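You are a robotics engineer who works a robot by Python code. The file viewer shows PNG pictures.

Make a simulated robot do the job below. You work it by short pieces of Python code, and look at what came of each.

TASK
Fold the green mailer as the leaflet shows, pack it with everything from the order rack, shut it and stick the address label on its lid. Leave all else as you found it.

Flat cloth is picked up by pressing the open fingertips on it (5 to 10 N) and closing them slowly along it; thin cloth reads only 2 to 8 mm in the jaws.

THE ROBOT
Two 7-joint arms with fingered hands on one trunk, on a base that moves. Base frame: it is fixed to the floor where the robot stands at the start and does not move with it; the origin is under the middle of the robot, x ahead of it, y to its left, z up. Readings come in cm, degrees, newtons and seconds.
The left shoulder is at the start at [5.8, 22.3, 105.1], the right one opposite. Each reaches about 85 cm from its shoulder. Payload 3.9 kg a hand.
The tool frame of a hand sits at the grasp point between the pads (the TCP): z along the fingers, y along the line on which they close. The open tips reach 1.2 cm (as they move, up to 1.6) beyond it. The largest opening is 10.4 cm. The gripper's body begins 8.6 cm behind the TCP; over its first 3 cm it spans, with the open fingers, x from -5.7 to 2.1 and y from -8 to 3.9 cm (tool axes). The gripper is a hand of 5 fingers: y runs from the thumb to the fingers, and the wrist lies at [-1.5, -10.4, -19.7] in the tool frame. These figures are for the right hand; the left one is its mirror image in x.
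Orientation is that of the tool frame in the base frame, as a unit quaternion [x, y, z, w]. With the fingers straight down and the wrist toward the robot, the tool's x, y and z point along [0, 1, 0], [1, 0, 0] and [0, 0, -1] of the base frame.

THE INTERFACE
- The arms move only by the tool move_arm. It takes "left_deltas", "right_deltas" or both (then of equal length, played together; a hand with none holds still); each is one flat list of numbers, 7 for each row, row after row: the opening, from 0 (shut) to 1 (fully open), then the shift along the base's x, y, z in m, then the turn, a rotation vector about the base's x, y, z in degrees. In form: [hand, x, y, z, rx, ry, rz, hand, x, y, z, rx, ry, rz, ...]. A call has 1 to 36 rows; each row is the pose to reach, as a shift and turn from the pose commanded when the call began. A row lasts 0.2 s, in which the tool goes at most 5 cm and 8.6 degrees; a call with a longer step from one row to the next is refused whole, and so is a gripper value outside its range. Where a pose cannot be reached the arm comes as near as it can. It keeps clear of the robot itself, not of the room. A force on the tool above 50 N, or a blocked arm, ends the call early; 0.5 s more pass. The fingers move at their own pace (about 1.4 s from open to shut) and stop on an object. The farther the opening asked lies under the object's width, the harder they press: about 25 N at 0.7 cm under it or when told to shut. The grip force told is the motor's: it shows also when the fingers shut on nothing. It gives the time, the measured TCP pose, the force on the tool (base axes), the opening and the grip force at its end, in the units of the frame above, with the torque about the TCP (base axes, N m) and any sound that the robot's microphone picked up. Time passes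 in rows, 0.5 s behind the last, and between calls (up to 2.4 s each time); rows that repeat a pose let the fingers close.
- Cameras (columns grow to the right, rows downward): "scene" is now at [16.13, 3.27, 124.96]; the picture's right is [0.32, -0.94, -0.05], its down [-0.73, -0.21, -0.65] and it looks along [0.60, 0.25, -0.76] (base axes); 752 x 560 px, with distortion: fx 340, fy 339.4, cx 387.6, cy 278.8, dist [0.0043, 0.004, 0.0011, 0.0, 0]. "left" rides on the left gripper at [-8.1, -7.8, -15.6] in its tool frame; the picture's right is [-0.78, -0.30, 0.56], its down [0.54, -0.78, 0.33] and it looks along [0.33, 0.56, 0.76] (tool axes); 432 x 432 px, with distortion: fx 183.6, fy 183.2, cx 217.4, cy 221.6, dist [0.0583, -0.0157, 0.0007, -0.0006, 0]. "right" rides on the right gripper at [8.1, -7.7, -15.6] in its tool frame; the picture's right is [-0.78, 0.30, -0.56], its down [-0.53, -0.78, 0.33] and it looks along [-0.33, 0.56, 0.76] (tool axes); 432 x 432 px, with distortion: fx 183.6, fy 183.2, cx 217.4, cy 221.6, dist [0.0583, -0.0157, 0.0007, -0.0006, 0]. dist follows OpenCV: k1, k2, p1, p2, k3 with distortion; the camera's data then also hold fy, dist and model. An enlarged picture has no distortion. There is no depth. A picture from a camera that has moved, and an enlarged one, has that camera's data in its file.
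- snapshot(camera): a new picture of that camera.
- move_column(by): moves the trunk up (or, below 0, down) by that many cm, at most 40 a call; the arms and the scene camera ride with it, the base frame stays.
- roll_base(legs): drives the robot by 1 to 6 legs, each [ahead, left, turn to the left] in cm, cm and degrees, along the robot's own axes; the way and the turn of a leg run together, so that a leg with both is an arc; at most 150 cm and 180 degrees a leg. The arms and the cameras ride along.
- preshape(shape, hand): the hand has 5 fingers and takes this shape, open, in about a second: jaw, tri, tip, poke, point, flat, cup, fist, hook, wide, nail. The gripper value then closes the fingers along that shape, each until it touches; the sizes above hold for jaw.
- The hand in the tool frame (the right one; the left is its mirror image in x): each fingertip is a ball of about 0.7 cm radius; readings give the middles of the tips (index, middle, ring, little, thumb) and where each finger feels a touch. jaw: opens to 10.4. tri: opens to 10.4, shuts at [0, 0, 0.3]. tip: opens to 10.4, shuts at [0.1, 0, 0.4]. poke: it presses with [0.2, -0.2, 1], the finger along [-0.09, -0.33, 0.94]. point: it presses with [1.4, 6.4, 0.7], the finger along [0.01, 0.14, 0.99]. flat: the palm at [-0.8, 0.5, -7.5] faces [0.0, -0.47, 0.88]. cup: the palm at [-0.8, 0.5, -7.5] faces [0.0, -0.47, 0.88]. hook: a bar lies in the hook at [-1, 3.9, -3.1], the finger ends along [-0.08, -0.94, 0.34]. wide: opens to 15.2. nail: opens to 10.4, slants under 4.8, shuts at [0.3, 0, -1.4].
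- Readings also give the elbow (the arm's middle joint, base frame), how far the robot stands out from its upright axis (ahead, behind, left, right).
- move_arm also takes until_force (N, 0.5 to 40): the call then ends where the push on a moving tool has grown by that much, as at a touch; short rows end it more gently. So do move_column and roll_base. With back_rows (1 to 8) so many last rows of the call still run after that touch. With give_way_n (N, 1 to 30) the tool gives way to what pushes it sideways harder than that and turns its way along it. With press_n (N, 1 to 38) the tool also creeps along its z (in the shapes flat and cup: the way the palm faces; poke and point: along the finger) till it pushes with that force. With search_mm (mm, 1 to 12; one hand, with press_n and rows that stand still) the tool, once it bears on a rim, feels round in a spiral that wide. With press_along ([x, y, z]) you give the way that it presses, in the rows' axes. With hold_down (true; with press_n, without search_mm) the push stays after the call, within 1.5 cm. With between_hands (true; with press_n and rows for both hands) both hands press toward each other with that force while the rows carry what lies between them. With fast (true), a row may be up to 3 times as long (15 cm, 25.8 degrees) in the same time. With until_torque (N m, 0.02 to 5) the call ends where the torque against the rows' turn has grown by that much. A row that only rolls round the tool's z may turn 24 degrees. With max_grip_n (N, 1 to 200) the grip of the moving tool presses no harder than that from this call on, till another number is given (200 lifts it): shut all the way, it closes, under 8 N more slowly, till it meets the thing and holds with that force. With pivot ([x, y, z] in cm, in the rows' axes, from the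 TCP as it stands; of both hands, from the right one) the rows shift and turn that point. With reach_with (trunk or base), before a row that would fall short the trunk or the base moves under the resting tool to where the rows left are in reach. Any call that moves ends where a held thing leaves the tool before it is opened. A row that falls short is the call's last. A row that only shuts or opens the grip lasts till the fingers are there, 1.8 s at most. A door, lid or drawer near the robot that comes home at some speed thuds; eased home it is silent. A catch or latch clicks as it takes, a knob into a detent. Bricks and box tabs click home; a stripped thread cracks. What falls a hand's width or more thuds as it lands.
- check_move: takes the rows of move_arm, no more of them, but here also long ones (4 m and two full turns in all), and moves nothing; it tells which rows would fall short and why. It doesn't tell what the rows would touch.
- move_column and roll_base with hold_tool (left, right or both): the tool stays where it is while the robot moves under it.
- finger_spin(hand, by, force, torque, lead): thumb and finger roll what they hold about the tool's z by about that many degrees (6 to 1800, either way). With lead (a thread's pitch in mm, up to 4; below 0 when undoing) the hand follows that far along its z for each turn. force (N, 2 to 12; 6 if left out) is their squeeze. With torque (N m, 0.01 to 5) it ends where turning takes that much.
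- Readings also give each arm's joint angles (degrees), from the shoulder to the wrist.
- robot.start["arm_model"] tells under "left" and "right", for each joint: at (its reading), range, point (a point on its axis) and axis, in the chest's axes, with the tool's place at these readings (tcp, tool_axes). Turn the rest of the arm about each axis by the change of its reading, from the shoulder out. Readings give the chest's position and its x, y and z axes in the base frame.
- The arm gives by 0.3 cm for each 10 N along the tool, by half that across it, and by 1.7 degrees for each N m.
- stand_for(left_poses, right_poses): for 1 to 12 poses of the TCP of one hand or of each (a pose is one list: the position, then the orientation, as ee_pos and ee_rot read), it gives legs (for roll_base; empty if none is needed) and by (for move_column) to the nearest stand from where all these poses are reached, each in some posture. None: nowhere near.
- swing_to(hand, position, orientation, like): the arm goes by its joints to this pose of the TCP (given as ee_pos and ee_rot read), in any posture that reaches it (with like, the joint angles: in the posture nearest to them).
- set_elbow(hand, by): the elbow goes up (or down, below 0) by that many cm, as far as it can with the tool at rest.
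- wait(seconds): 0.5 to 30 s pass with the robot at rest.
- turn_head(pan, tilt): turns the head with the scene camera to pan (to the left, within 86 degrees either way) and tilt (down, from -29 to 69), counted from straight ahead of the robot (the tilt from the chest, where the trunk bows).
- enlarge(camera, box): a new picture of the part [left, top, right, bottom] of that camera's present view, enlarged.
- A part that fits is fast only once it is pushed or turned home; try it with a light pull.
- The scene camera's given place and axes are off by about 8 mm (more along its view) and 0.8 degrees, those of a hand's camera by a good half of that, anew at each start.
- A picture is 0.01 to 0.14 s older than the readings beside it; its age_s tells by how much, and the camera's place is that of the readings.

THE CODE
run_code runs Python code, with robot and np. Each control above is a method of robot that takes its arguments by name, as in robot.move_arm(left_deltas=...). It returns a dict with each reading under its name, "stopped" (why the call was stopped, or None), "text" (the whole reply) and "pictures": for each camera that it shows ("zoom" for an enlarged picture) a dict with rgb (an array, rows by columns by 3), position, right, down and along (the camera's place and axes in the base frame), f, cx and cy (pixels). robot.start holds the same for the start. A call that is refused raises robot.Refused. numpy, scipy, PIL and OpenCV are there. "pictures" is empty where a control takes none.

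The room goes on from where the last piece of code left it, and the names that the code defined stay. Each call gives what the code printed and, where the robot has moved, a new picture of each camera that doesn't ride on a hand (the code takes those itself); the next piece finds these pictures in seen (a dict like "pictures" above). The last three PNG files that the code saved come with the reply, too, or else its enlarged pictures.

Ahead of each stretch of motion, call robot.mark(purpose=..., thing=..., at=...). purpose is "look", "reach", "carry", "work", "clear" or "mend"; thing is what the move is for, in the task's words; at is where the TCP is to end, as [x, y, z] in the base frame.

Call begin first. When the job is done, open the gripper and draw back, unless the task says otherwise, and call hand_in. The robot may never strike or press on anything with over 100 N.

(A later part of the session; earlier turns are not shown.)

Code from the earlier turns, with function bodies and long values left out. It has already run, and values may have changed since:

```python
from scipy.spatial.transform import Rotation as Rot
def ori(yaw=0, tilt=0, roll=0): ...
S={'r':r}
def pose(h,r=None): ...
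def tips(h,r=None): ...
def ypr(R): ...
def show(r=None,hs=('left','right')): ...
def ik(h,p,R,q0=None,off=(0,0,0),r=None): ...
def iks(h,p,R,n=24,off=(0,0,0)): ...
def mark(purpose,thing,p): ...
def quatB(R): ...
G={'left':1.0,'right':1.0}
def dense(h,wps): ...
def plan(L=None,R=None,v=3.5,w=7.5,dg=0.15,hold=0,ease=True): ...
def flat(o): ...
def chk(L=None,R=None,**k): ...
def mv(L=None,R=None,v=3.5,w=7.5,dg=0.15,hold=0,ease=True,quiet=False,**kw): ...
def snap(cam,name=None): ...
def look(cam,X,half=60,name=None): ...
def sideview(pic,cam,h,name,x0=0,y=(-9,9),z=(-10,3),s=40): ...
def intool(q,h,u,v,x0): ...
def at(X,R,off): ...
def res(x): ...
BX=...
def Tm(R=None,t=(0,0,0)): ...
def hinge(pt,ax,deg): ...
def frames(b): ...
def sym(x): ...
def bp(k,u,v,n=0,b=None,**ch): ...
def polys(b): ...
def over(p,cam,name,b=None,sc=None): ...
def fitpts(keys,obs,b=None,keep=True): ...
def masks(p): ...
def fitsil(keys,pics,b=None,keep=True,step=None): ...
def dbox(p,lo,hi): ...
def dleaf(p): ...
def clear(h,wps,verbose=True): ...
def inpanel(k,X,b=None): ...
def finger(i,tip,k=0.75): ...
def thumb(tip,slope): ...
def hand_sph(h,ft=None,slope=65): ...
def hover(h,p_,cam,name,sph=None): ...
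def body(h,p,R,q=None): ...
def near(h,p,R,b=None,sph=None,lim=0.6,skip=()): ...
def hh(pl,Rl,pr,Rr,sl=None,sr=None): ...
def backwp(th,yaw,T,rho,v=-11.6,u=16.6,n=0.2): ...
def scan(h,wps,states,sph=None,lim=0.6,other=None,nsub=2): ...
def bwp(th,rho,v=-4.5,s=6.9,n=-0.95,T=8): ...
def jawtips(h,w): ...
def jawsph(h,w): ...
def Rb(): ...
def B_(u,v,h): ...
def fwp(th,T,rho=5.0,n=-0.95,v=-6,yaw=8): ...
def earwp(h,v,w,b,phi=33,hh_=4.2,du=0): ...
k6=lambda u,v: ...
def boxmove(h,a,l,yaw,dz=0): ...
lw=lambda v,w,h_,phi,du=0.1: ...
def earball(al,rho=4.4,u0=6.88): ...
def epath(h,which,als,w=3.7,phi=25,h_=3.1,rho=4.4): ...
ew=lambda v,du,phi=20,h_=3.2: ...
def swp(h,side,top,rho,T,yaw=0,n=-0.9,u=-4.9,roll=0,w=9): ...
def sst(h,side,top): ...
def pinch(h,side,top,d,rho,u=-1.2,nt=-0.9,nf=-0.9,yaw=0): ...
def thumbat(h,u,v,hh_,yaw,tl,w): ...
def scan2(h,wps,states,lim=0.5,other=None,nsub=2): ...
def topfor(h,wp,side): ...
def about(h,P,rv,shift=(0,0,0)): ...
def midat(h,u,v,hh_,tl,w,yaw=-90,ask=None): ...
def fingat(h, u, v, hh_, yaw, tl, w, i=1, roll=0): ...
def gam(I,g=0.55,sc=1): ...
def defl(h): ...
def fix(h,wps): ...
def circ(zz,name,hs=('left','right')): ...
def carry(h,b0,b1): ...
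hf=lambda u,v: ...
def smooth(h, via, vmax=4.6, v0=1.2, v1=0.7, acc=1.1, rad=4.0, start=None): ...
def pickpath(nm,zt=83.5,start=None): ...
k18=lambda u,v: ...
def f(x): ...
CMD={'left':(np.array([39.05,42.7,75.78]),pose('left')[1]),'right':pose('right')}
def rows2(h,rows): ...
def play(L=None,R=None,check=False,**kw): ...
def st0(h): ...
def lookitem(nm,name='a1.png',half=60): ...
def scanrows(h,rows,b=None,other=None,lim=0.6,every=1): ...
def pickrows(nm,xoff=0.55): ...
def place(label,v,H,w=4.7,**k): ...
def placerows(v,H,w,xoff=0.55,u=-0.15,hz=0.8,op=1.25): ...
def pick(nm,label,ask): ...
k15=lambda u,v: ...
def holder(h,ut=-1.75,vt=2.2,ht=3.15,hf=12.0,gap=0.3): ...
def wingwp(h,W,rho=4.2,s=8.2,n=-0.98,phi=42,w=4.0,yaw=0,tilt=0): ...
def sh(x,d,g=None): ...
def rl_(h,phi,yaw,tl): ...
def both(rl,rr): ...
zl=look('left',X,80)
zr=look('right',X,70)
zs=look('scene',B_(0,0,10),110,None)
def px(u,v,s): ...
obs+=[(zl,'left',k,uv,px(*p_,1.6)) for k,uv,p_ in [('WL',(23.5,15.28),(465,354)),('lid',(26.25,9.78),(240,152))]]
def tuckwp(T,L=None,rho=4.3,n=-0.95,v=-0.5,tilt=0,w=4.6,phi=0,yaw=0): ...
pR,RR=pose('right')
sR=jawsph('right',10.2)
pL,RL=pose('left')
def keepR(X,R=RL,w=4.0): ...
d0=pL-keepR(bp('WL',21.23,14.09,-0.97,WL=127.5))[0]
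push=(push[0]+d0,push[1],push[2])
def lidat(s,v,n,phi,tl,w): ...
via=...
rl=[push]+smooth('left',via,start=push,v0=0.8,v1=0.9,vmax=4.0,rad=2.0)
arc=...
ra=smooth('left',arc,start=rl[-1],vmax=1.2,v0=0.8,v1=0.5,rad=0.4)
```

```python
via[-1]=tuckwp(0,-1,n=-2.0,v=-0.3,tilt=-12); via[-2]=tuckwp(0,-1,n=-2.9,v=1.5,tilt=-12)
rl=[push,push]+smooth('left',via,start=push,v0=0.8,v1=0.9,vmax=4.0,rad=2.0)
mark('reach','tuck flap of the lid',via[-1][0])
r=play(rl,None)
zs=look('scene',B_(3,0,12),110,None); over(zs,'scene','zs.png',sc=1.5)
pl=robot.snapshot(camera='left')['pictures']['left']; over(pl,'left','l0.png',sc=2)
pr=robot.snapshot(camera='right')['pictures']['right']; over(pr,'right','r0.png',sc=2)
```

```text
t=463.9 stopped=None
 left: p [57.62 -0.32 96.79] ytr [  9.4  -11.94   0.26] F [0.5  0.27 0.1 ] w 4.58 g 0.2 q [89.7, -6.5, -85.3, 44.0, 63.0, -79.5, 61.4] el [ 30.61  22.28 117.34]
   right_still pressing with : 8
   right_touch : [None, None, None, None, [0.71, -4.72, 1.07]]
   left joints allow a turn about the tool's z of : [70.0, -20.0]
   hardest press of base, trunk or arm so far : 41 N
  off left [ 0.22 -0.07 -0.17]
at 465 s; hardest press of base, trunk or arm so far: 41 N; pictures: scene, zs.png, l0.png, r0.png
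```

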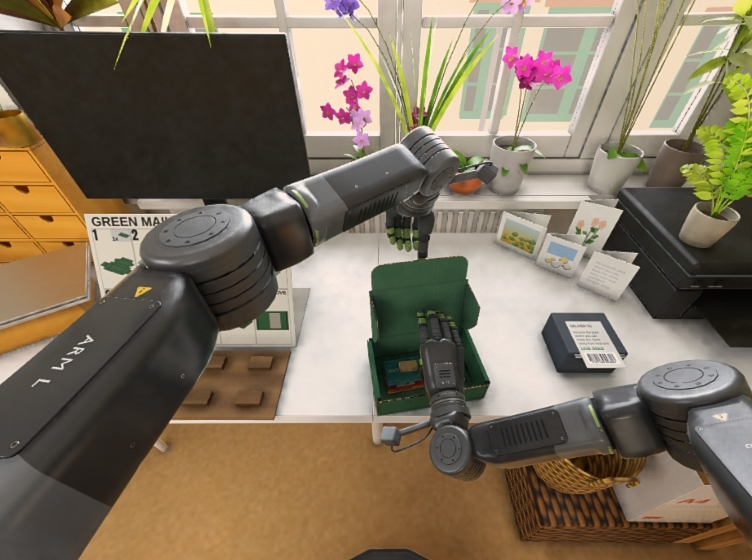

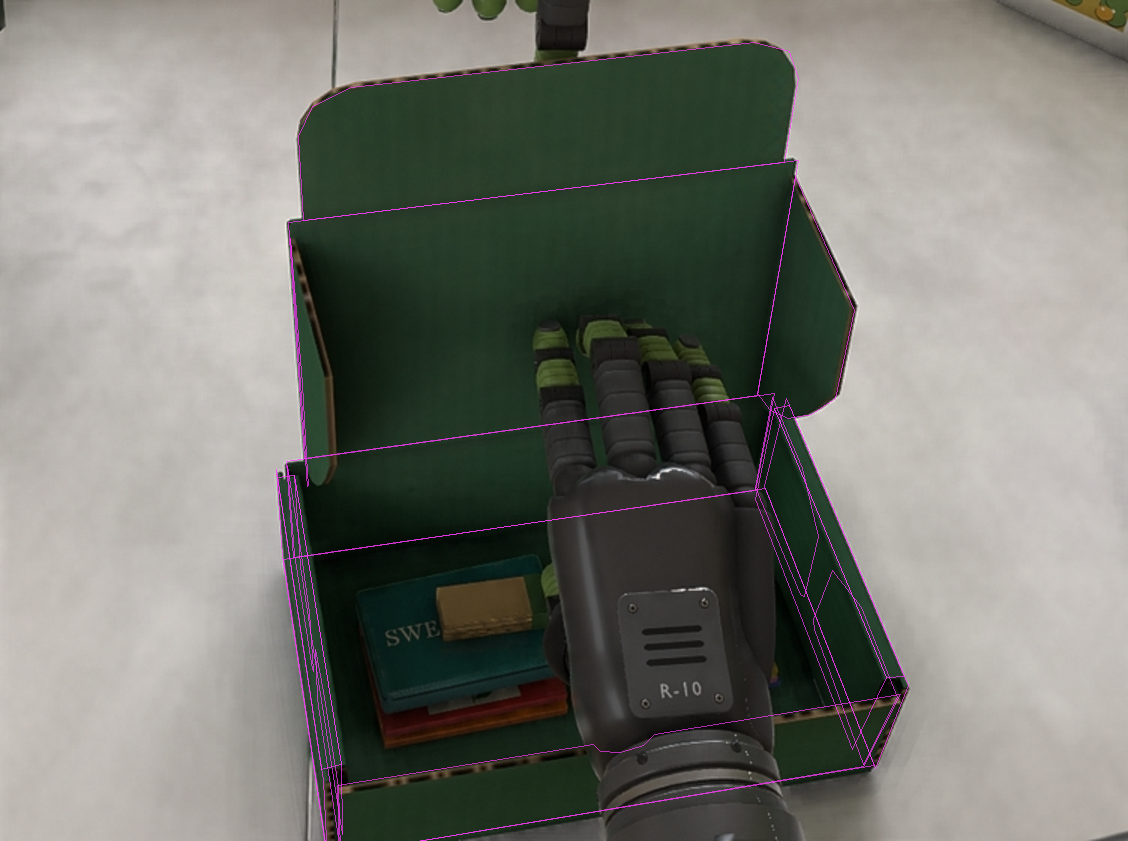

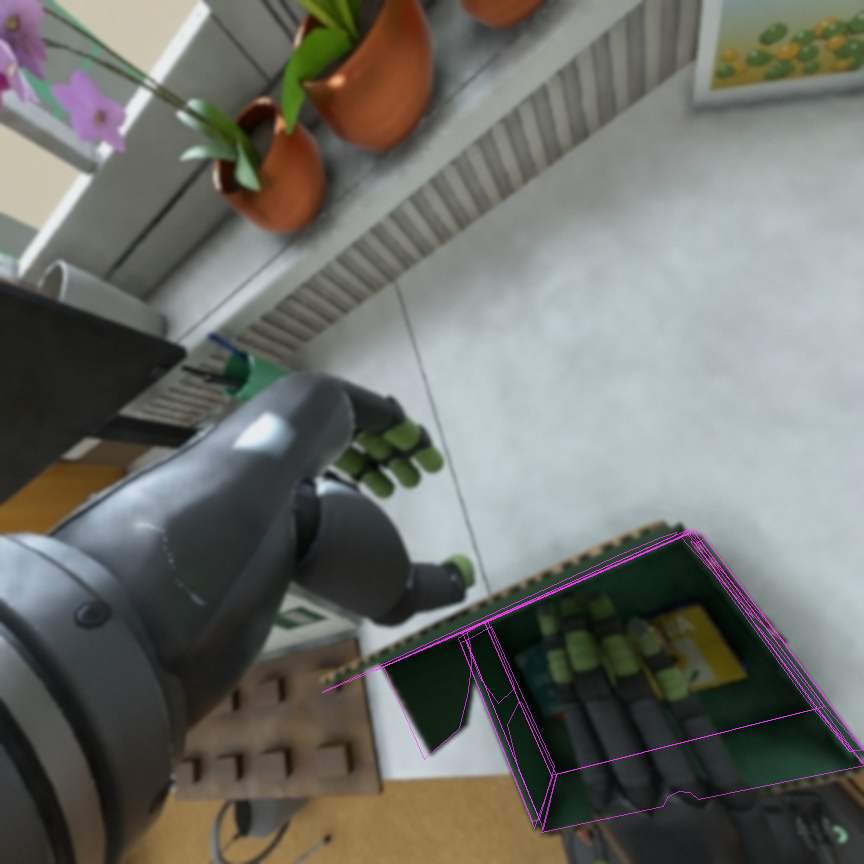

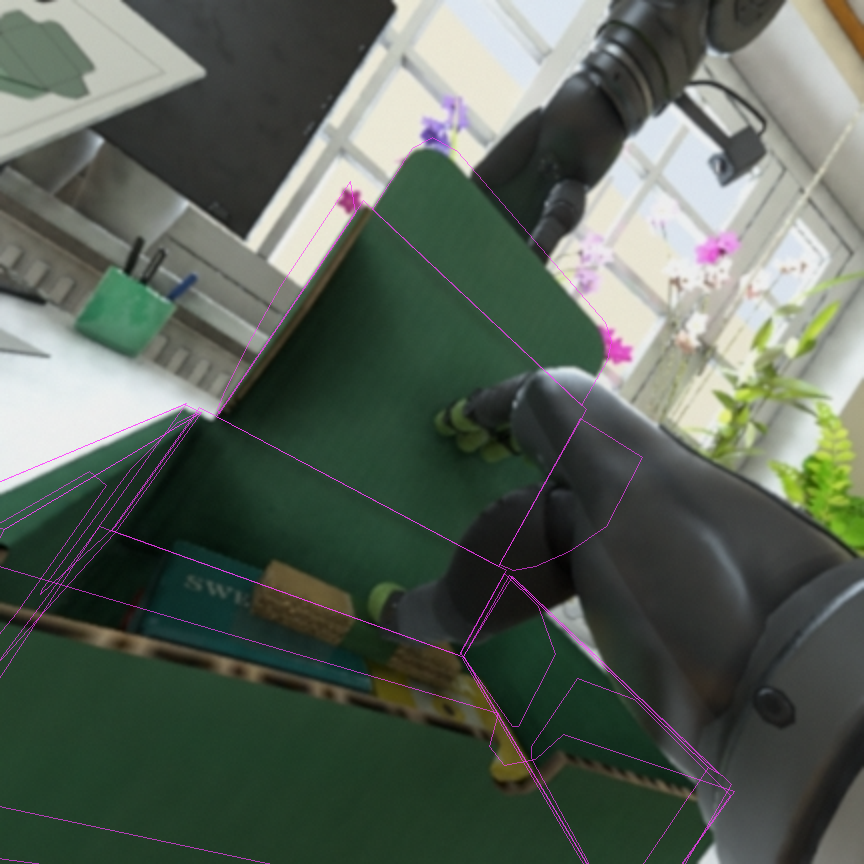

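```python
BX['WL']=87
show(); pR,RR=pose('right'); print(near('right',pR,RR,None,hand_sph('right',slope=90),1.5),[inpanel('lid',t).round(2) for t in tips('right')[:3]])
ra=smooth('left',arc,start=st0('left'),vmax=1.2,v0=0.8,v1=0.5,rad=0.4)
mark('work','tuck flap of the lid',arc[-1][0])
r=play(ra,None,until_force=10); show()
b=dict(BX,T=94,lid=2.5)
zs=look('scene',B_(3,0,12),110,None); over(zs,'scene','zs.png',b,sc=1.5)
pl=robot.snapshot(camera='left')['pictures']['left']; over(pl,'left','l0.png',b,sc=2)
pr=robot.snapshot(camera='right')['pictures']['right']; over(pr,'right','r0.png',b,sc=2)
```

```text
t=463.9 stopped=None
 left: p [57.62 -0.32 96.79] ytr [  9.4  -11.94   0.26] F [0.5  0.27 0.1 ] w 4.58 g 0.2 q [89.7, -6.5, -85.3, 44.0, 63.0, -79.5, 61.4] el [ 30.61  22.28 117.34]
 right: p [47.06 -1.76 81.86] ytr [ 3.54 56.59  0.72] F [-1.38 -0.42  7.6 ] w 8.86 g 0.1 q [59.4, 26.2, -117.1, 96.0, 134.4, 87.9, -56.5] el [ 23.06 -29.52 101.64]
   right_still pressing with : 8
   right_touch : [None, None, None, None, [0.71, -4.72, 1.07]]
   left joints allow a turn about the tool's z of : [70.0, -20.0]
   hardest press of base, trunk or arm so far : 41 N
indextip/lid:0.4in middletip/lid:0.4in ringtip/lid:0.8in index/lid:0.9in middle/lid:0.9in ring/lid:1.4in [array([19.48,  0.12,  1.06]), array([19.46, -1.53,  1.12]), array([19.65, -3.22,  1.54])]
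t=469.3 stopped=None
 left: p [50.13 -1.5  94.83] ytr [ 9.64 -0.26 -0.02] F [3.76 1.07 7.7 ] w 4.59 g 0.1 q [88.3, 2.3, -92.5, 78.7, 50.3, -85.2, 88.9] el [ 30.97  27.23 116.15]
   left_touch : [None, None, None, None, [-0.33, -3.37, 1.2]]
   right_still pressing with : 8
   right_touch : [[1.02, 6.02, 0.94], [-0.75, 6.2, 0.61], [-2.44, 6.31, 0.57], None, [0.43, -4.49, 0.78]]
   left joints allow a turn about the tool's z of : [130.0, -60.0]
   hardest press of base, trunk or arm so far : 41 N
  off left [ 0.12 -0.06  0.58]
t=469.3 stopped=None
 left: p [50.13 -1.5  94.83] ytr [ 9.64 -0.26 -0.02] F [3.76 1.07 7.7 ] w 4.59 g 0.1 q [88.3, 2.3, -92.5, 78.7, 50.3, -85.2, 88.9] el [ 30.97  27.23 116.15]
 right: p [46.48 -1.93 81.61] ytr [ 3.69 56.86  0.5 ] F [-9.02 -0.86  6.2 ] w 8.39 g 0.1 q [58.7, 26.1, -117.4, 95.5, 133.6, 88.4, -56.2] el [ 23.11 -29.37 101.09]
   left_touch : [None, None, None, None, [-0.33, -3.37, 1.2]]
   right_still pressing with : 8
   right_touch : [[1.02, 6.02, 0.94], [-0.75, 6.2, 0.61], [-2.44, 6.31, 0.57], None, [0.43, -4.49, 0.78]]
   left joints allow a turn about the tool's z of : [130.0, -60.0]
   hardest press of base, trunk or arm so far : 41 N
at 471 s; hardest press of base, trunk or arm so far: 41 N; pictures: scene, zs.png, l0.png, r0.png
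```

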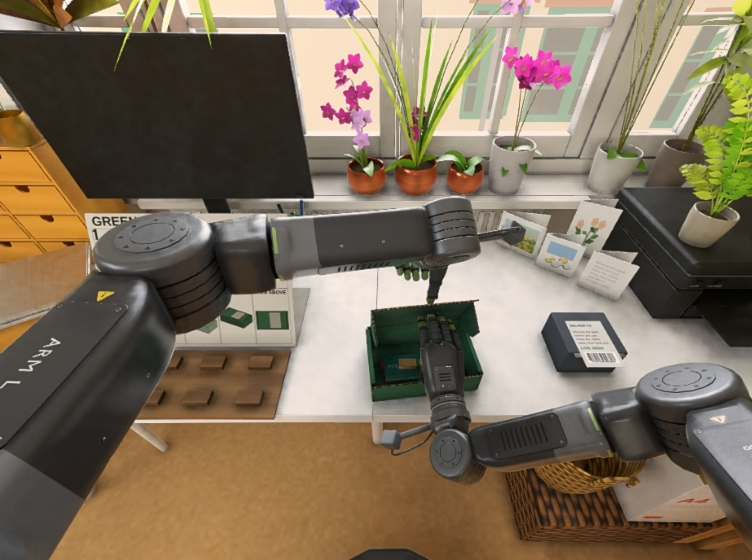

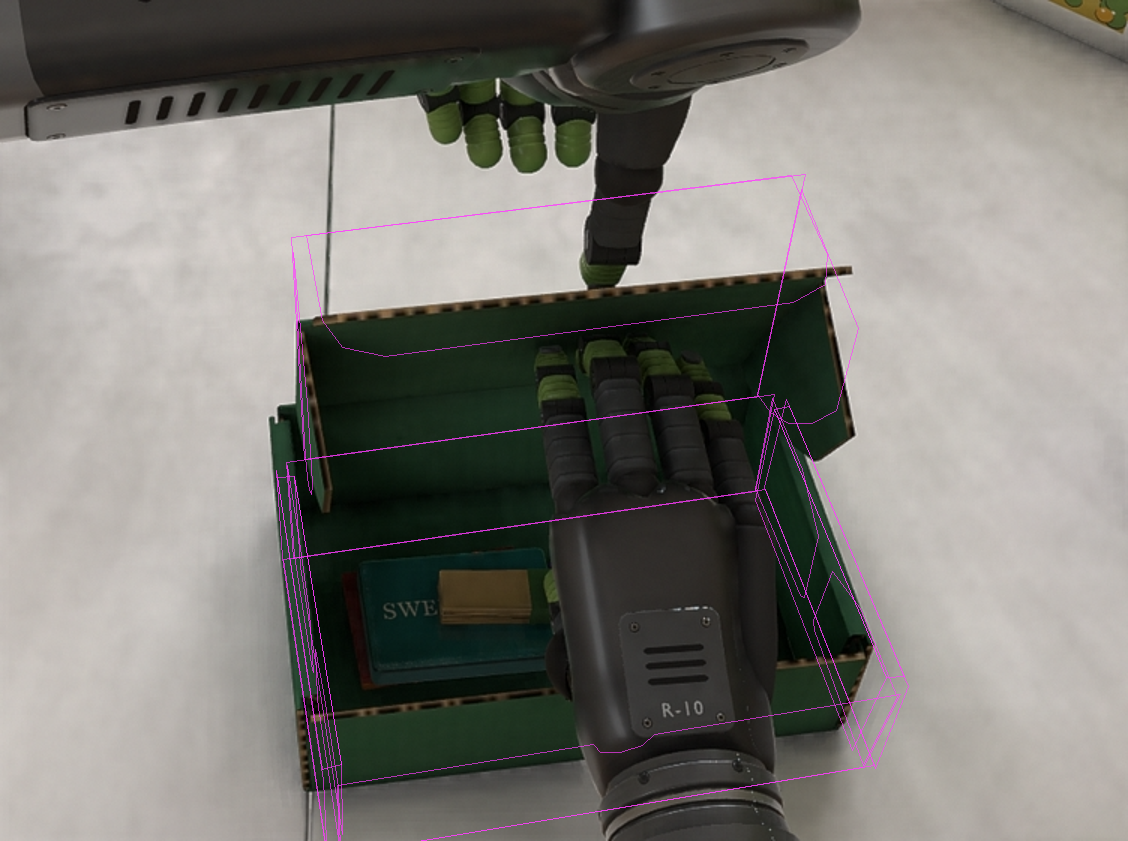

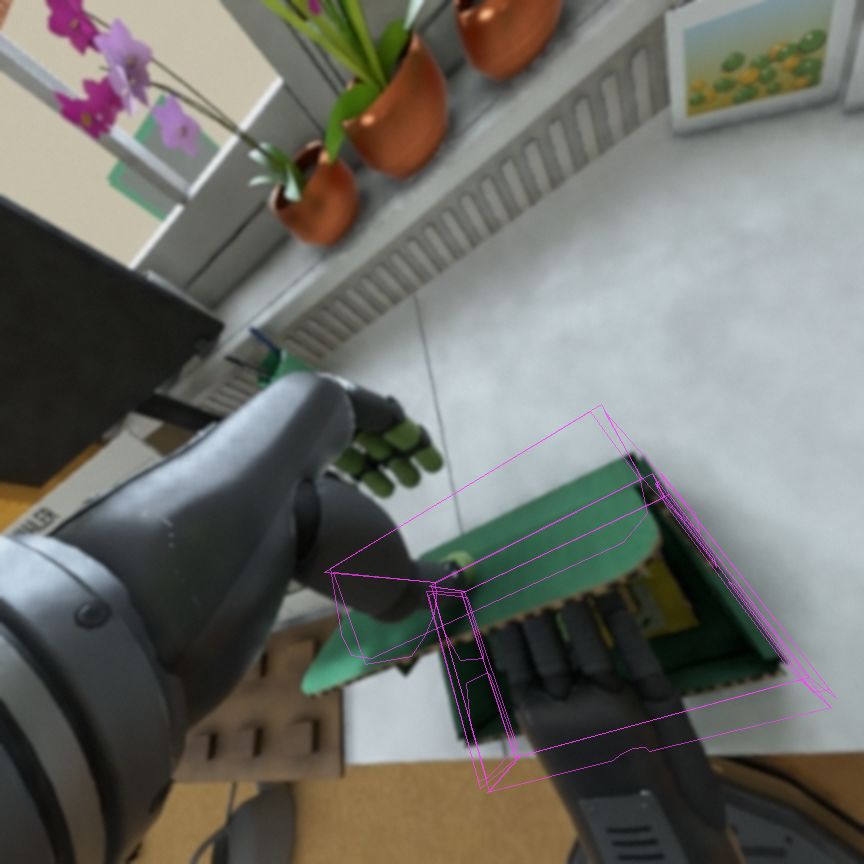

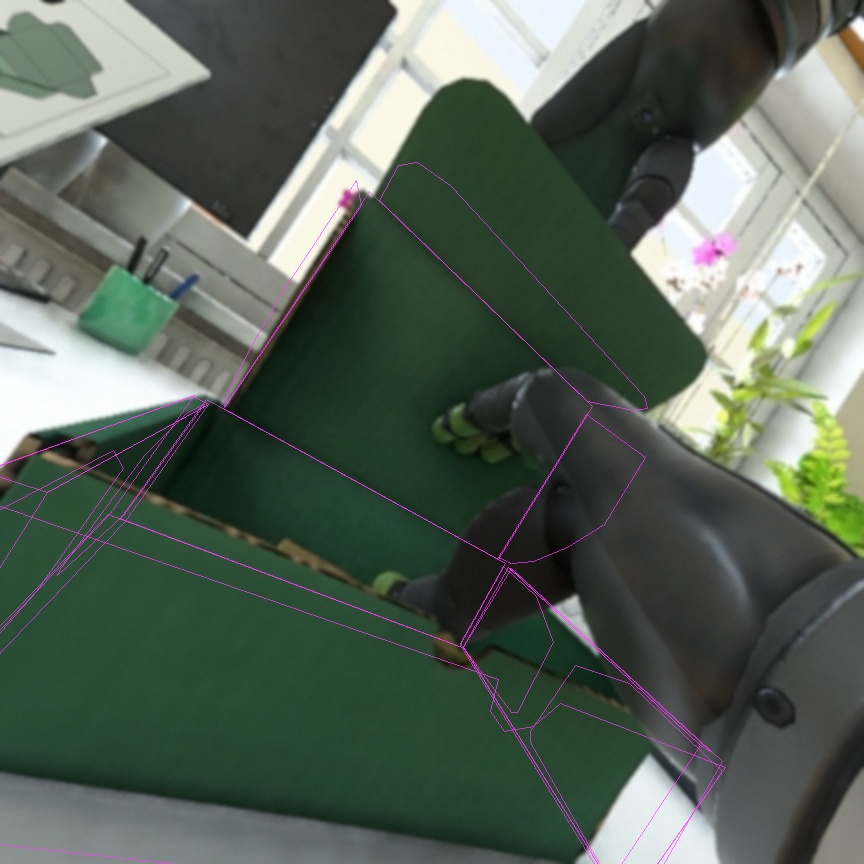

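```python
obs=[(zs,'scene',k,uv,px(*p_,1.5)) for k,uv,p_ in [('OL',(-6.85,11),(306,789)),('OR',(-6.85,-11),(838,727)),('OR',(-6.85,-17.4),(871,645)),('WR',(23.5,-15.28),(853,434)),('WR',(18.8,-15.28),(815,459)),('WL',(23.5,15.28),(330,487)),('WL',(18.8,15.28),(327,511)),('F',(-13.15,10.55),(312,715)),('F',(-13.15,-10.55),(862,650)),('lid',(26.25,9.78),(300,322))]]
obs+=[(pr,'right',k,uv,px(*p_,2)) for k,uv,p_ in [('lid',(26.25,9.78),(362,192)),('T',(31.5,8.7),(452,80)),('T',(31.5,-8.7),(706,358))]]
obs+=[(pl,'left',k,uv,px(*p_,2)) for k,uv,p_ in [('T',(31.5,8.7),(304,688)),('T',(31.5,-8.7),(660,545))]]
BX.update(a=46.5,yaw=7,lid=22,T=15)
fitpts(['a','l','yaw','lid','WL','WR','T','B'],obs)
over(zs,'scene','zs.png',sc=1.5); over(pl,'left','l0.png',sc=2); over(pr,'right','r0.png',sc=2)
print('thumb in T',inpanel('T',tips('left')[4]).round(2),'R tips',[inpanel('lid',t).round(2) for t in tips('right')[:4]],inpanel('base',tips('right')[4]).round(2))
```

```text
{'a': 46.32, 'l': -1.48, 'yaw': 6.38, 'lid': 33.67, 'WL': 96.15, 'WR': 83.52, 'T': 9.99, 'B': 83.1} res [-2.  0.  4.  0.  2. -1. -1.  0.  1. -1. -0.  0. -0. -3. -2. -1.  2.  1. -1.  1.  0. -2.  6. -4. -1.  2.  0. -2. -1.  1.]
thumb in T [28.99 -0.64 -0.86] R tips [array([20.18, -0.02,  0.99]), array([20.19, -1.68,  1.01]), array([20.91, -3.4 ,  0.93]), array([22.35, -4.85,  2.25])] [-1.65 -0.1   4.45]
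at 471 s; hardest press of base, trunk or arm so far: 41 N; pictures: zs.png, l0.png, r0.png
```

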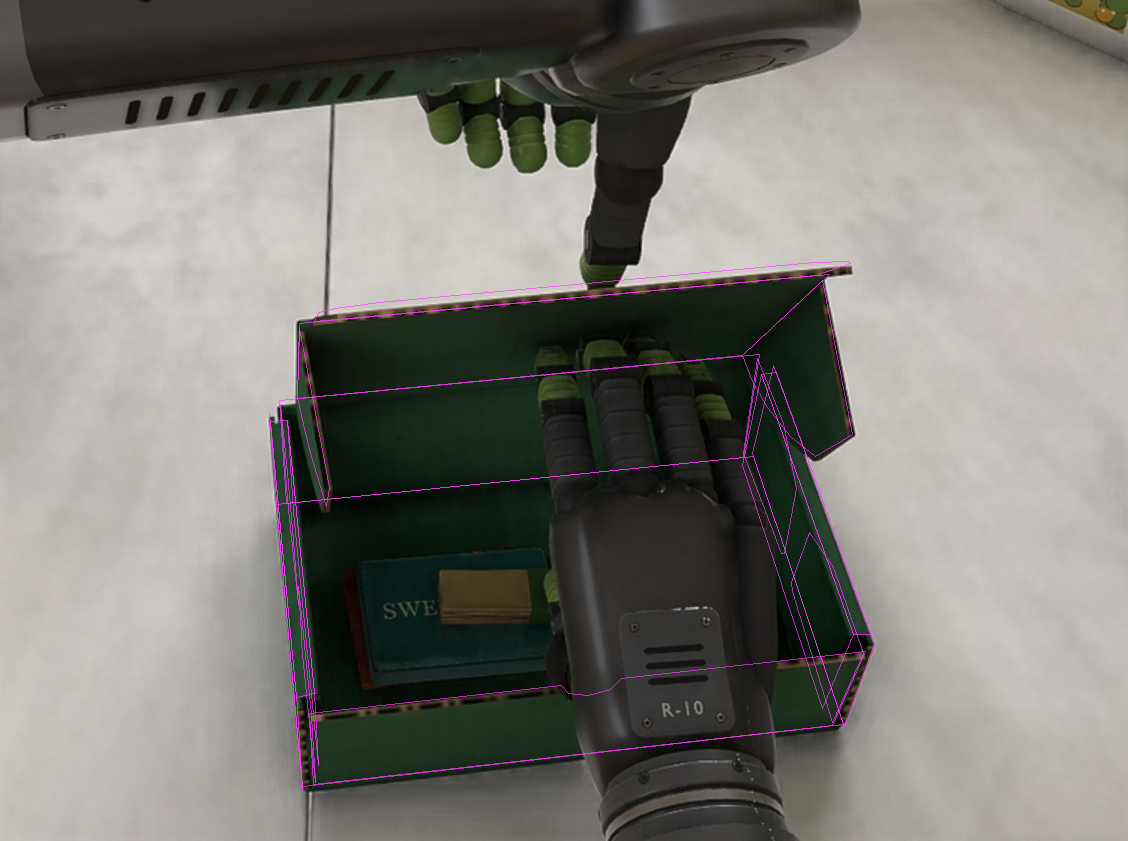

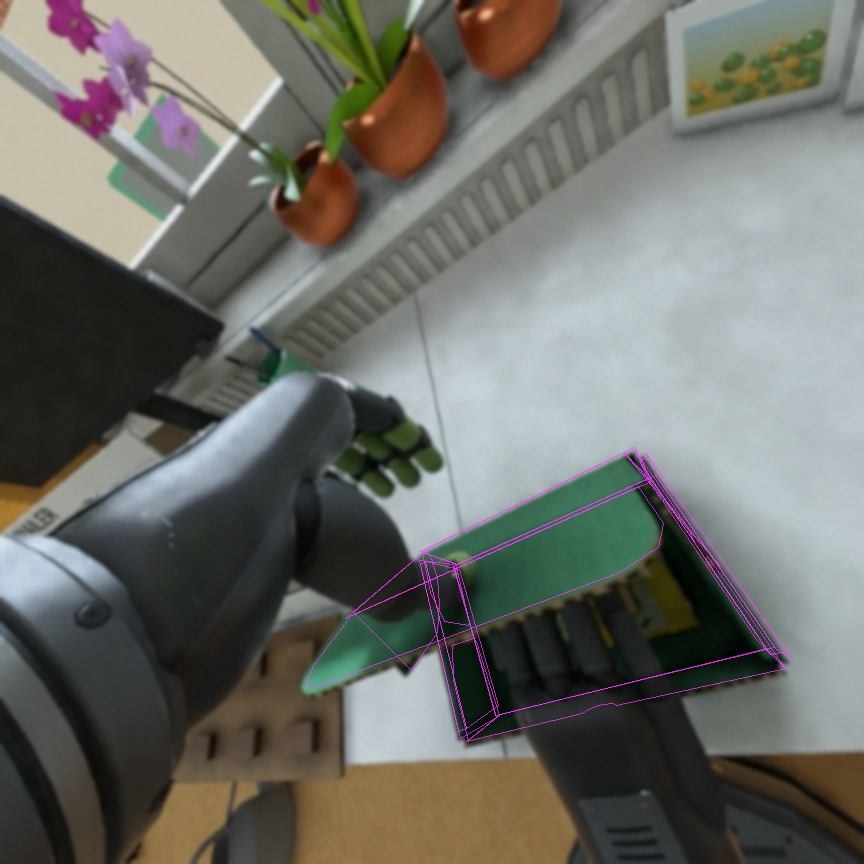

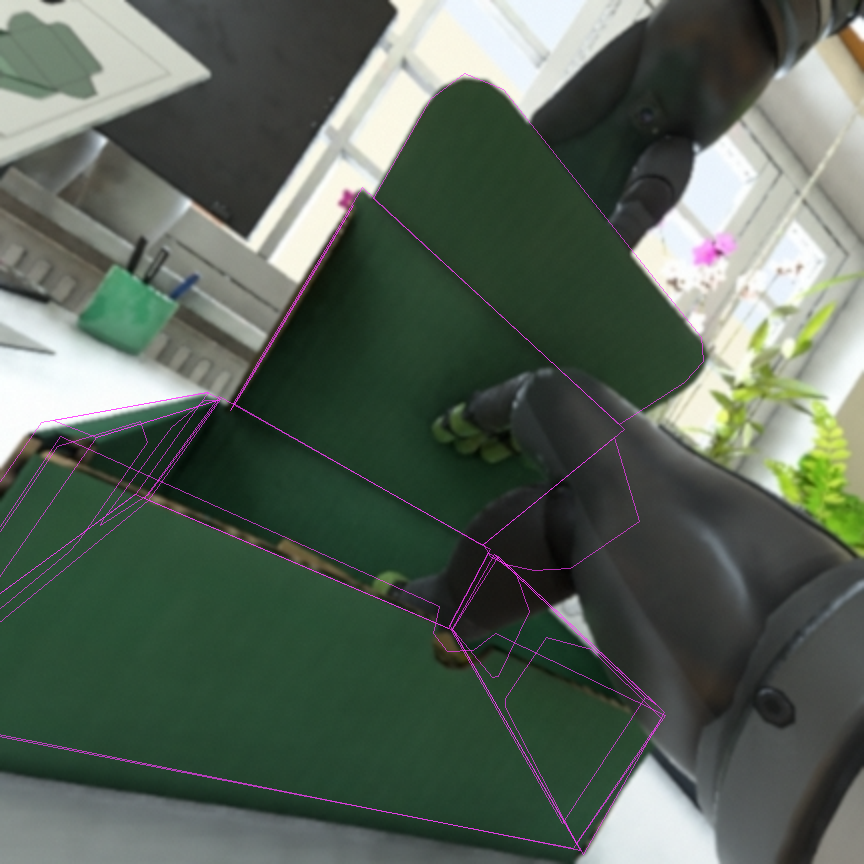

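```python
print(np.round(S['r']['right_fingertips'],2).tolist())
TH=tips('right')[4]; ut,vt,ht=inpanel('base',TH); print(ut,vt,ht)
def holder2(L,s,dh=0.0,gap=0.05,B=85.5):
    X=bp('lid',13.2+s,vt-0.3,0.72+gap,lid=L,B=B); f=inpanel('base',X); D=np.hypot(f[0]-ut,f[2]-ht-dh); tl=np.degrees(np.arctan2(f[2]-ht-dh,f[0]-ut)); w=D-1.44
    R=Rb()*ori(0,tl); return (at(B_(ut,vt,ht+dh),R,jawtips('right',w)[4]),R,w/15.2)
q0=np.array(S['r']['right_joint angles'])
for L in (10,15,20):
    p,R,g=holder2(L,12.3); q,e,_=ik('right',p,R,q0); print(L,p.round(1),ypr(R).round(),round(g*15.2,1),q.round(),round(e,1))
    ps_=p-np.array([0,0,1.3]); ft=jawtips('right',g*15.2); ft[4]+=R.inv().apply([0,0,1.3]); sp=hand_sph('right',ft,105)
    for T in (10,75,85,95): print('    T',T,near('right',ps_,R,dict(BX,lid=L+2,T=T,B=85.5,WL=87),sp,0.8))
```

```text
[[0.6, 5.43, 0.45], [-1.06, 5.47, 0.48], [-2.79, 5.94, -0.05], [-4.31, 5.56, -1.91], [0.28, -3.87, 0.41]]
-1.6535687849687335 -0.09600566298012136 4.446632458472422
10 [49.1 -1.3 84.8] [ 6. 64.  0.] 14.3 [  61.   25. -118.   93.  129.   88.  -54.] 0.0
    T 10 indextip/lid:-0.2in middletip/lid:-0.2in ringtip/lid:0.1in middle/lid:0.3in index/lid:0.4in ring/lid:0.7in
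    T 75 indextip/lid:-0.2in middletip/lid:-0.2in ringtip/lid:0.1in middle/lid:0.3in index/lid:0.4in middle/T:0.5in ring/lid:0.7in littletip/T:0.8in
    T 85 indextip/lid:-0.2in middletip/lid:-0.2in middle/T:-0.0in ringtip/lid:0.1in middle/lid:0.3in index/lid:0.4in littletip/T:0.4in index/T:0.6in ring/T:0.6in ring/lid:0.7in little/T:0.7in
    T 95 middle/T:-0.9in indextip/lid:-0.2in middletip/lid:-0.2in index/T:-0.2in ring/T:-0.1in littletip/T:-0.0in ringtip/lid:0.1in little/T:0.2in middle/lid:0.3in index/lid:0.4in ring/lid:0.7in
15 [48.4 -1.3 84.8] [ 6. 67.  0.] 13.7 [  60.   25. -119.   91.  126.   91.  -53.] 0.0
    T 10 indextip/lid:-0.1in middletip/lid:-0.1in ringtip/lid:0.2in middle/lid:0.3in index/lid:0.4in ring/lid:0.7in
    T 75 indextip/lid:-0.1in middletip/lid:-0.1in ringtip/lid:0.2in middle/lid:0.3in index/lid:0.4in middle/T:0.4in ring/lid:0.7in littletip/T:0.7in
    T 85 middle/T:-0.4in indextip/lid:-0.1in middletip/lid:-0.1in ringtip/lid:0.2in middle/lid:0.3in index/T:0.3in ring/T:0.3in littletip/T:0.3in index/lid:0.4in little/T:0.6in ring/lid:0.7in
    T 95 middle/T:-0.9in index/T:-0.6in ring/T:-0.6in indextip/lid:-0.1in middletip/lid:-0.1in littletip/T:-0.1in little/T:0.0in ringtip/lid:0.2in middle/lid:0.3in index/lid:0.4in ring/lid:0.7in
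20 [47.7 -1.4 84.8] [ 6. 70. -0.] 13.1 [  59.   24. -120.   89.  122.   94.  -52.] 0.0
    T 10 indextip/lid:-0.0in middletip/lid:-0.0in ringtip/lid:0.2in middle/lid:0.4in thumb/F:0.5in index/lid:0.5in ring/lid:0.8in
    T 75 indextip/lid:-0.0in middletip/lid:-0.0in middle/T:0.1in ringtip/lid:0.2in middle/lid:0.4in thumb/F:0.5in index/lid:0.5in index/T:0.7in ring/T:0.7in littletip/T:0.7in ring/lid:0.8in
    T 85 middle/T:-0.7in index/T:-0.1in indextip/lid:-0.0in middletip/lid:-0.0in ring/T:-0.0in ringtip/lid:0.2in littletip/T:0.3in middle/lid:0.4in little/T:0.4in thumb/F:0.5in index/lid:0.5in ring/lid:0.8in
    T 95 index/T:-0.9in ring/T:-0.9in middle/T:-0.8in littletip/T:-0.2in little/T:-0.1in indextip/lid:-0.0in middletip/lid:-0.0in ringtip/lid:0.2in middle/lid:0.4in thumb/F:0.5in index/lid:0.5in ring/lid:0.8in
at 471 s; hardest press of base, trunk or arm so far: 41 N; pictures: none, as the robot has not moved
```

```python
pL,RL=pose('left'); CMD['left']=(CMD['left'][0],CMD['left'][1])
b0=dict(BX)
def tuckwp2(T,L,rho,n,v,tilt,w=4.6,B=None):
    R=Rb()*ori(0,tilt); return (at(bp('T',26.25+rho,v,n,T=T,lid=L,B=B or BX['B']),R,jawtips('left',w)[4]),R,w/15.2)
via=[tuckwp2(9,29,2.9,-1.0,-0.6,-2,B=84),tuckwp2(7,20,3.7,-1.7,-0.8,-6,B=85),tuckwp2(7,18,5.0,-2.0,-1.0,-8,B=85)]
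rl=smooth('left',via,start=st0('left'),vmax=2.0,v0=0.8,v1=0.8,rad=1.0)
mark('mend','tuck flap of the lid',via[-1][0])
r=play(rl,None); show()
zs=look('scene',B_(2,0,12),110,None); b=dict(BX,lid=20,T=7,B=85); over(zs,'scene','zs.png',b,sc=1.5)
pl=robot.snapshot(camera='left')['pictures']['left']; over(pl,'left','l0.png',b,sc=2)
pr=robot.snapshot(camera='right')['pictures']['right']; over(pr,'right','r0.png',b,sc=2)
```

```text
t=472.1 stopped=None
 left: p [54.06 -1.76 98.14] ytr [ 6.64 -8.08  0.17] F [0.65 0.43 0.  ] w 4.61 g 0.1 q [92.1, -1.6, -87.8, 61.5, 61.7, -82.2, 71.2] el [ 30.9   25.19 118.36]
   right_still pressing with : 8
   right_touch : [None, None, None, None, [0.6, -4.69, 0.93]]
   left joints allow a turn about the tool's z of : [90.0, -40.0]
   hardest press of base, trunk or arm so far : 41 N
t=472.1 stopped=None
 left: p [54.06 -1.76 98.14] ytr [ 6.64 -8.08  0.17] F [0.65 0.43 0.  ] w 4.61 g 0.1 q [92.1, -1.6, -87.8, 61.5, 61.7, -82.2, 71.2] el [ 30.9   25.19 118.36]
 right: p [47.02 -1.8  81.88] ytr [ 3.52 56.45  0.77] F [-2.04 -1.58  8.6 ] w 8.95 g 0.0 q [59.7, 26.6, -116.9, 96.8, 134.4, 87.9, -57.0] el [ 22.91 -29.46 101.35]
   right_still pressing with : 8
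   right_touch : [None, None, None, None, [0.6, -4.69, 0.93]]
   left joints allow a turn about the tool's z of : [90.0, -40.0]
   hardest press of base, trunk or arm so far : 41 N
at 473 s; hardest press of base, trunk or arm so far: 41 N; pictures: scene, zs.png, l0.png, r0.png
```

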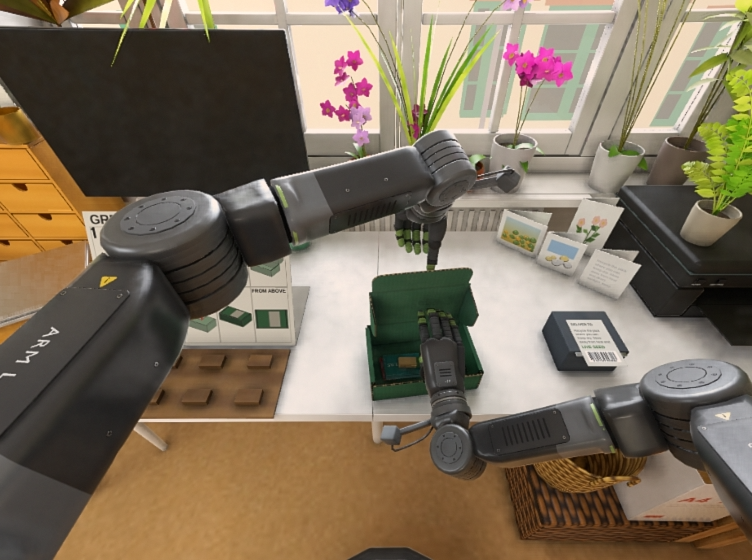

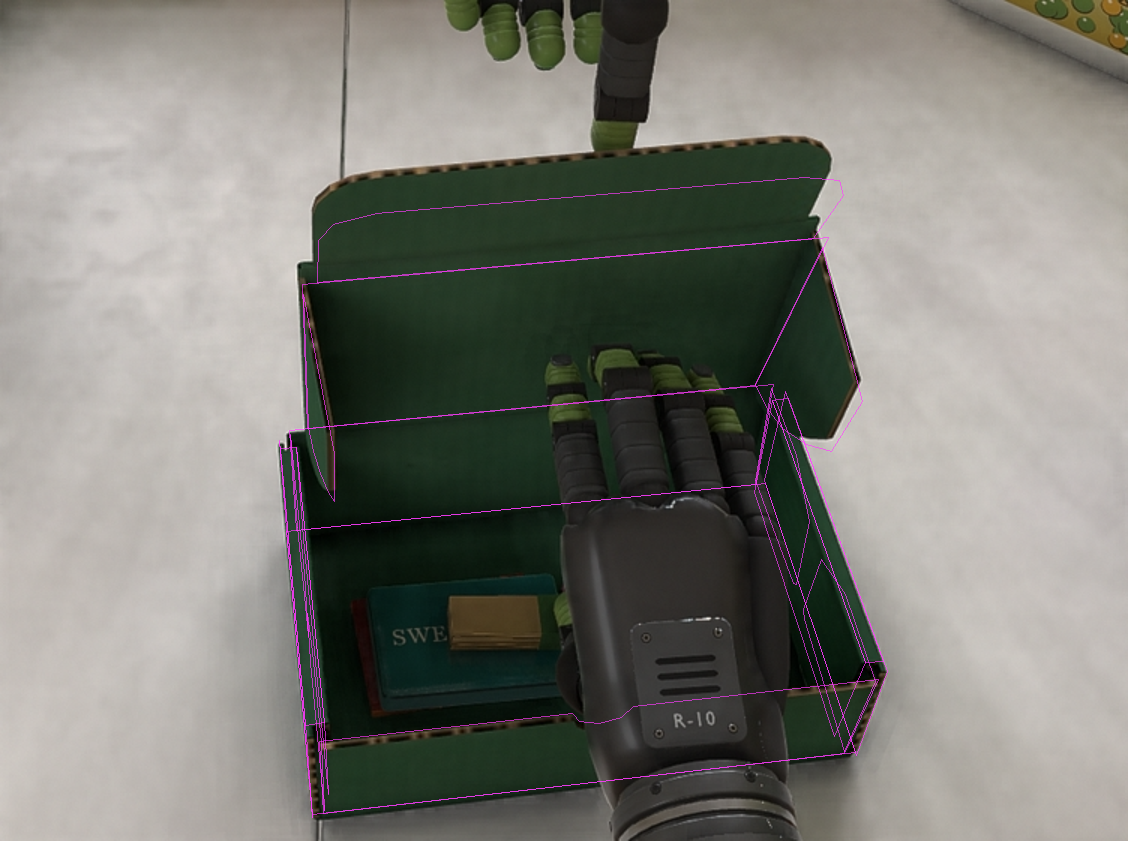

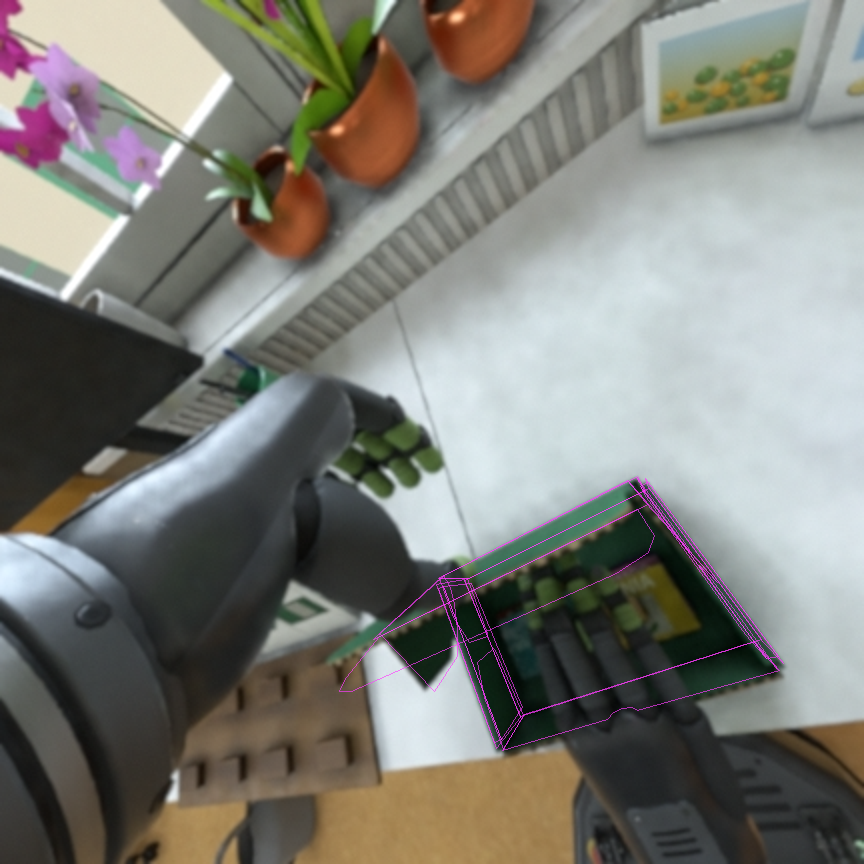

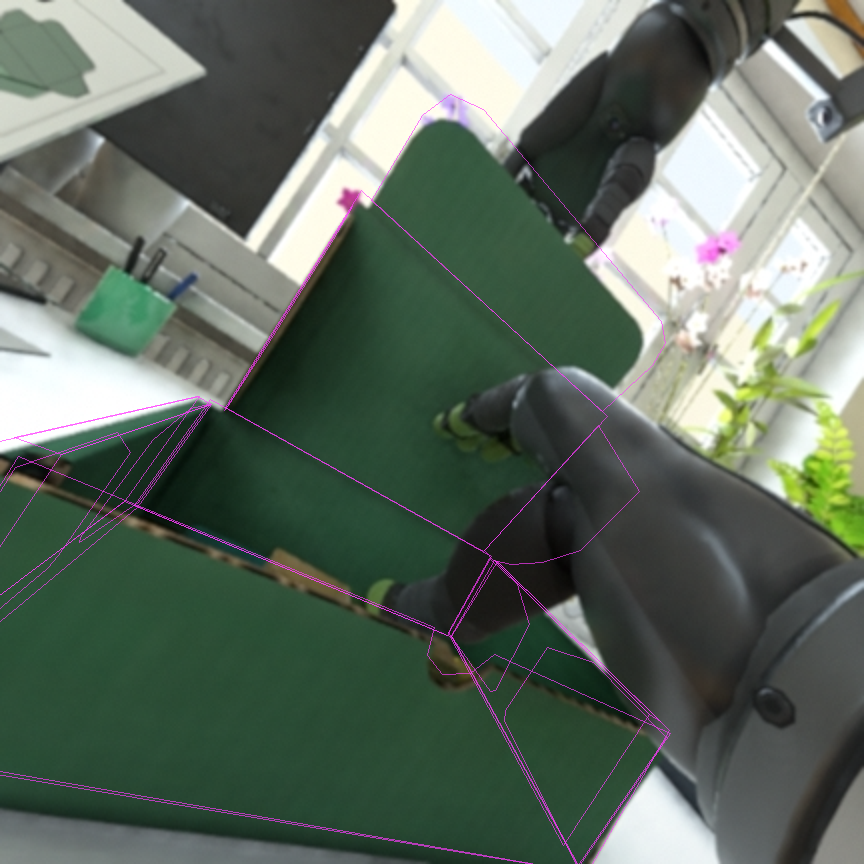

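```python
obs=[(zs,'scene',k,uv,px(*p_,1.5)) for k,uv,p_ in [('OL',(-6.85,11),(316,815)),('OR',(-6.85,-11),(850,754)),('OR',(-6.85,-17.4),(884,672)),('WR',(23.5,-15.28),(858,379)),('WR',(18.8,-15.28),(830,437)),('lid',(26.25,9.78),(300,264)),('lid',(26.25,-9.78),(817,217)),('T',(31.5,-8.7),(822,144)),('T',(31.5,8.7),(325,191))]]
obs+=[(pr,'right',k,uv,px(*p_,2)) for k,uv,p_ in [('lid',(26.25,9.78),(356,205)),('T',(31.5,8.7),(436,122)),('T',(31.5,-8.7),(641,338))]]
obs+=[(pl,'left',k,uv,px(*p_,2)) for k,uv,p_ in [('T',(31.5,8.7),(330,660)),('WL',(23.5,15.28),(430,689))]]
BX.update(lid=14,T=4,B=85.5,WL=88)
fitpts(['a','l','yaw','lid','WR','T','WL'],obs)
over(zs,'scene','zs.png',sc=1.5)
print('thumb in T',inpanel('T',tips('left')[4]).round(2),'R tips',[inpanel('lid',t).round(2) for t in tips('right')[:4]],inpanel('base',tips('right')[4]).round(2))
print(np.round(S['r']['right_fingertips'],2).tolist())
```

```text
{'a': 46.4, 'l': -1.34, 'yaw': 6.45, 'lid': 15.66, 'WR': 82.61, 'T': 3.96, 'WL': 97.35} res [-4.  1.  2. -1. -0. -2.  0.  0. -0.  0. -2. -1.  1. -0.  2. -0.  0. -3.  1. -6.  3. -7.  3.  1. -2.  2. -1. -2.]
thumb in T [31.36 -1.34 -0.95] R tips [array([19.92, -0.12,  2.01]), array([20.13, -1.77,  1.76]), array([20.31, -3.45,  2.29]), array([21.48, -4.93,  3.83])] [-1.36  0.03  4.43]
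[[0.57, 5.6, 0.34], [-1.07, 5.97, 0.41], [-2.77, 5.77, -0.04], [-4.31, 5.56, -1.91], [0.45, -4.2, 0.45]]
at 473 s; hardest press of base, trunk or arm so far: 41 N; pictures: zs.png
```

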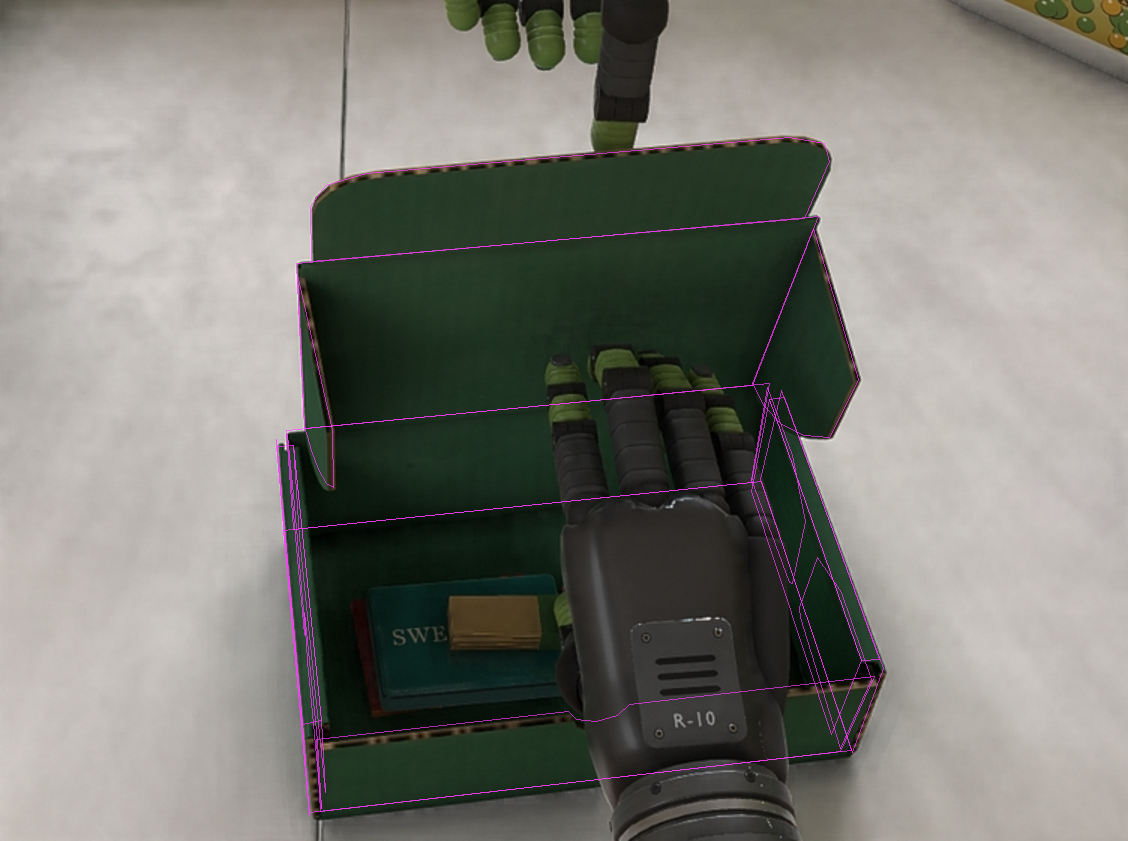

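```python
ut,vt,ht=-1.5,0.0,4.45
pR,RR=pose('right'); R0_r=(pR+np.array([0.05,0.05,-0.25]),RR,G['right']); CMD['right']=R0_r[:2]
def holder2(L,s,dh=0.0,gap=0.05):
    X=bp('lid',13.2+s,vt-0.3,0.72+gap,lid=L); f=inpanel('base',X); D=np.hypot(f[0]-ut,f[2]-ht-dh); tl=np.degrees(np.arctan2(f[2]-ht-dh,f[0]-ut)); w=D-1.44
    R=Rb()*ori(0,tl); return (at(B_(ut,vt,ht+dh),R,jawtips('right',w)[4]),R,w/15.2)
via=[holder2(15.7,9.6,0.7,1.0),holder2(15.7,12.5,0.9,0.6),holder2(15.7,12.45,0.25,0.15)]
print([(x[0].round(1),ypr(x[1]).round(),round(x[2]*15.2,1)) for x in via])
rr=smooth('right',via,start=R0_r,vmax=1.6,v0=1.2,v1=0.6,rad=0.8)
scanrows('right',rr,BX,None,0.7,1)
mark('mend','lid (prop it under the tuck crease)',via[-1][0])
r=play(None,rr,quiet=True); print(r['stopped'],[inpanel('lid',t).round(2) for t in tips('right')[:4]],inpanel('base',tips('right')[4]).round(2),r.get('right_touch'))
r=play(None,[st0('right')]*3,press_n=10,press_along=[0,0,-1],hold_down=True)
print([inpanel('lid',t).round(2) for t in tips('right')[:4]],inpanel('base',tips('right')[4]).round(2))
zs=look('scene',B_(2,0,12),110,None); over(zs,'scene','zs.png',sc=1.5)
pr=robot.snapshot(camera='right')['pictures']['right']; over(pr,'right','r0.png',sc=2)
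```

```text
[(array([47.3, -1.2, 84.1]), array([ 6., 64.,  0.]), np.float64(10.2)), (array([47.8, -1.2, 85.4]), array([ 6., 69., -0.]), np.float64(12.6)), (array([48.3, -1.1, 85. ]), array([ 6., 68., -0.]), np.float64(13.4))]
4 rows; worst (7.3, 'wrist', 'table', 3) (99,) q [  60.   24. -118.   91.  125.   92.  -53.]
    0: thumb/F:0.4in
    2: indextip/lid:0.6in middletip/lid:0.6in
    3: indextip/lid:0.1in middletip/lid:0.1in middletip/T:0.3in ringtip/lid:0.4in indextip/T:0.4in ringtip/T:0.5in middle/lid:0.6in middle/T:0.6in index/lid:0.7in
  off right [-0.25 -0.04 -0.26]
None [array([25.39,  0.61,  1.1 ]), array([25.42, -1.12,  0.96]), array([25.62, -2.78,  1.24]), array([25.99, -4.26,  3.19])] [-1.64 -0.08  4.55] [None, None, None, None, [0.42, -8.2, -0.45]]
t=476.6 stopped=None
 right: p [48.15 -1.03 84.83] ytr [ 7.01 68.66 -0.71] F [ 1.36  0.01 11.7 ] w 14.11 g 0.2 q [59.4, 24.4, -118.1, 90.5, 123.9, 91.6, -53.2] el [ 23.25 -28.64 101.28]
   left_mean force : [0.41, 0.23, -0.11]
   left_touch : [None, None, None, None, [-0.42, -3.93, 0.53]]
   right_mean force : [0.79, -0.59, 8.09]
   right_still pressing with : 10
   right_touch : [None, [-0.67, 7.8, 0.26], None, None, [0.22, -8.44, -0.63]]
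   right joints allow a turn about the tool's z of : [170.0, -120.0]
   hardest press of base, trunk or arm so far : 41 N
[array([25.42,  0.73,  0.98]), array([25.41, -0.95,  0.94]), array([25.66, -2.66,  1.13]), array([26.07, -4.12,  3.17])] [-1.55 -0.    4.52]
at 477 s; hardest press of base, trunk or arm so far: 41 N; pictures: scene, zs.png, r0.png
```

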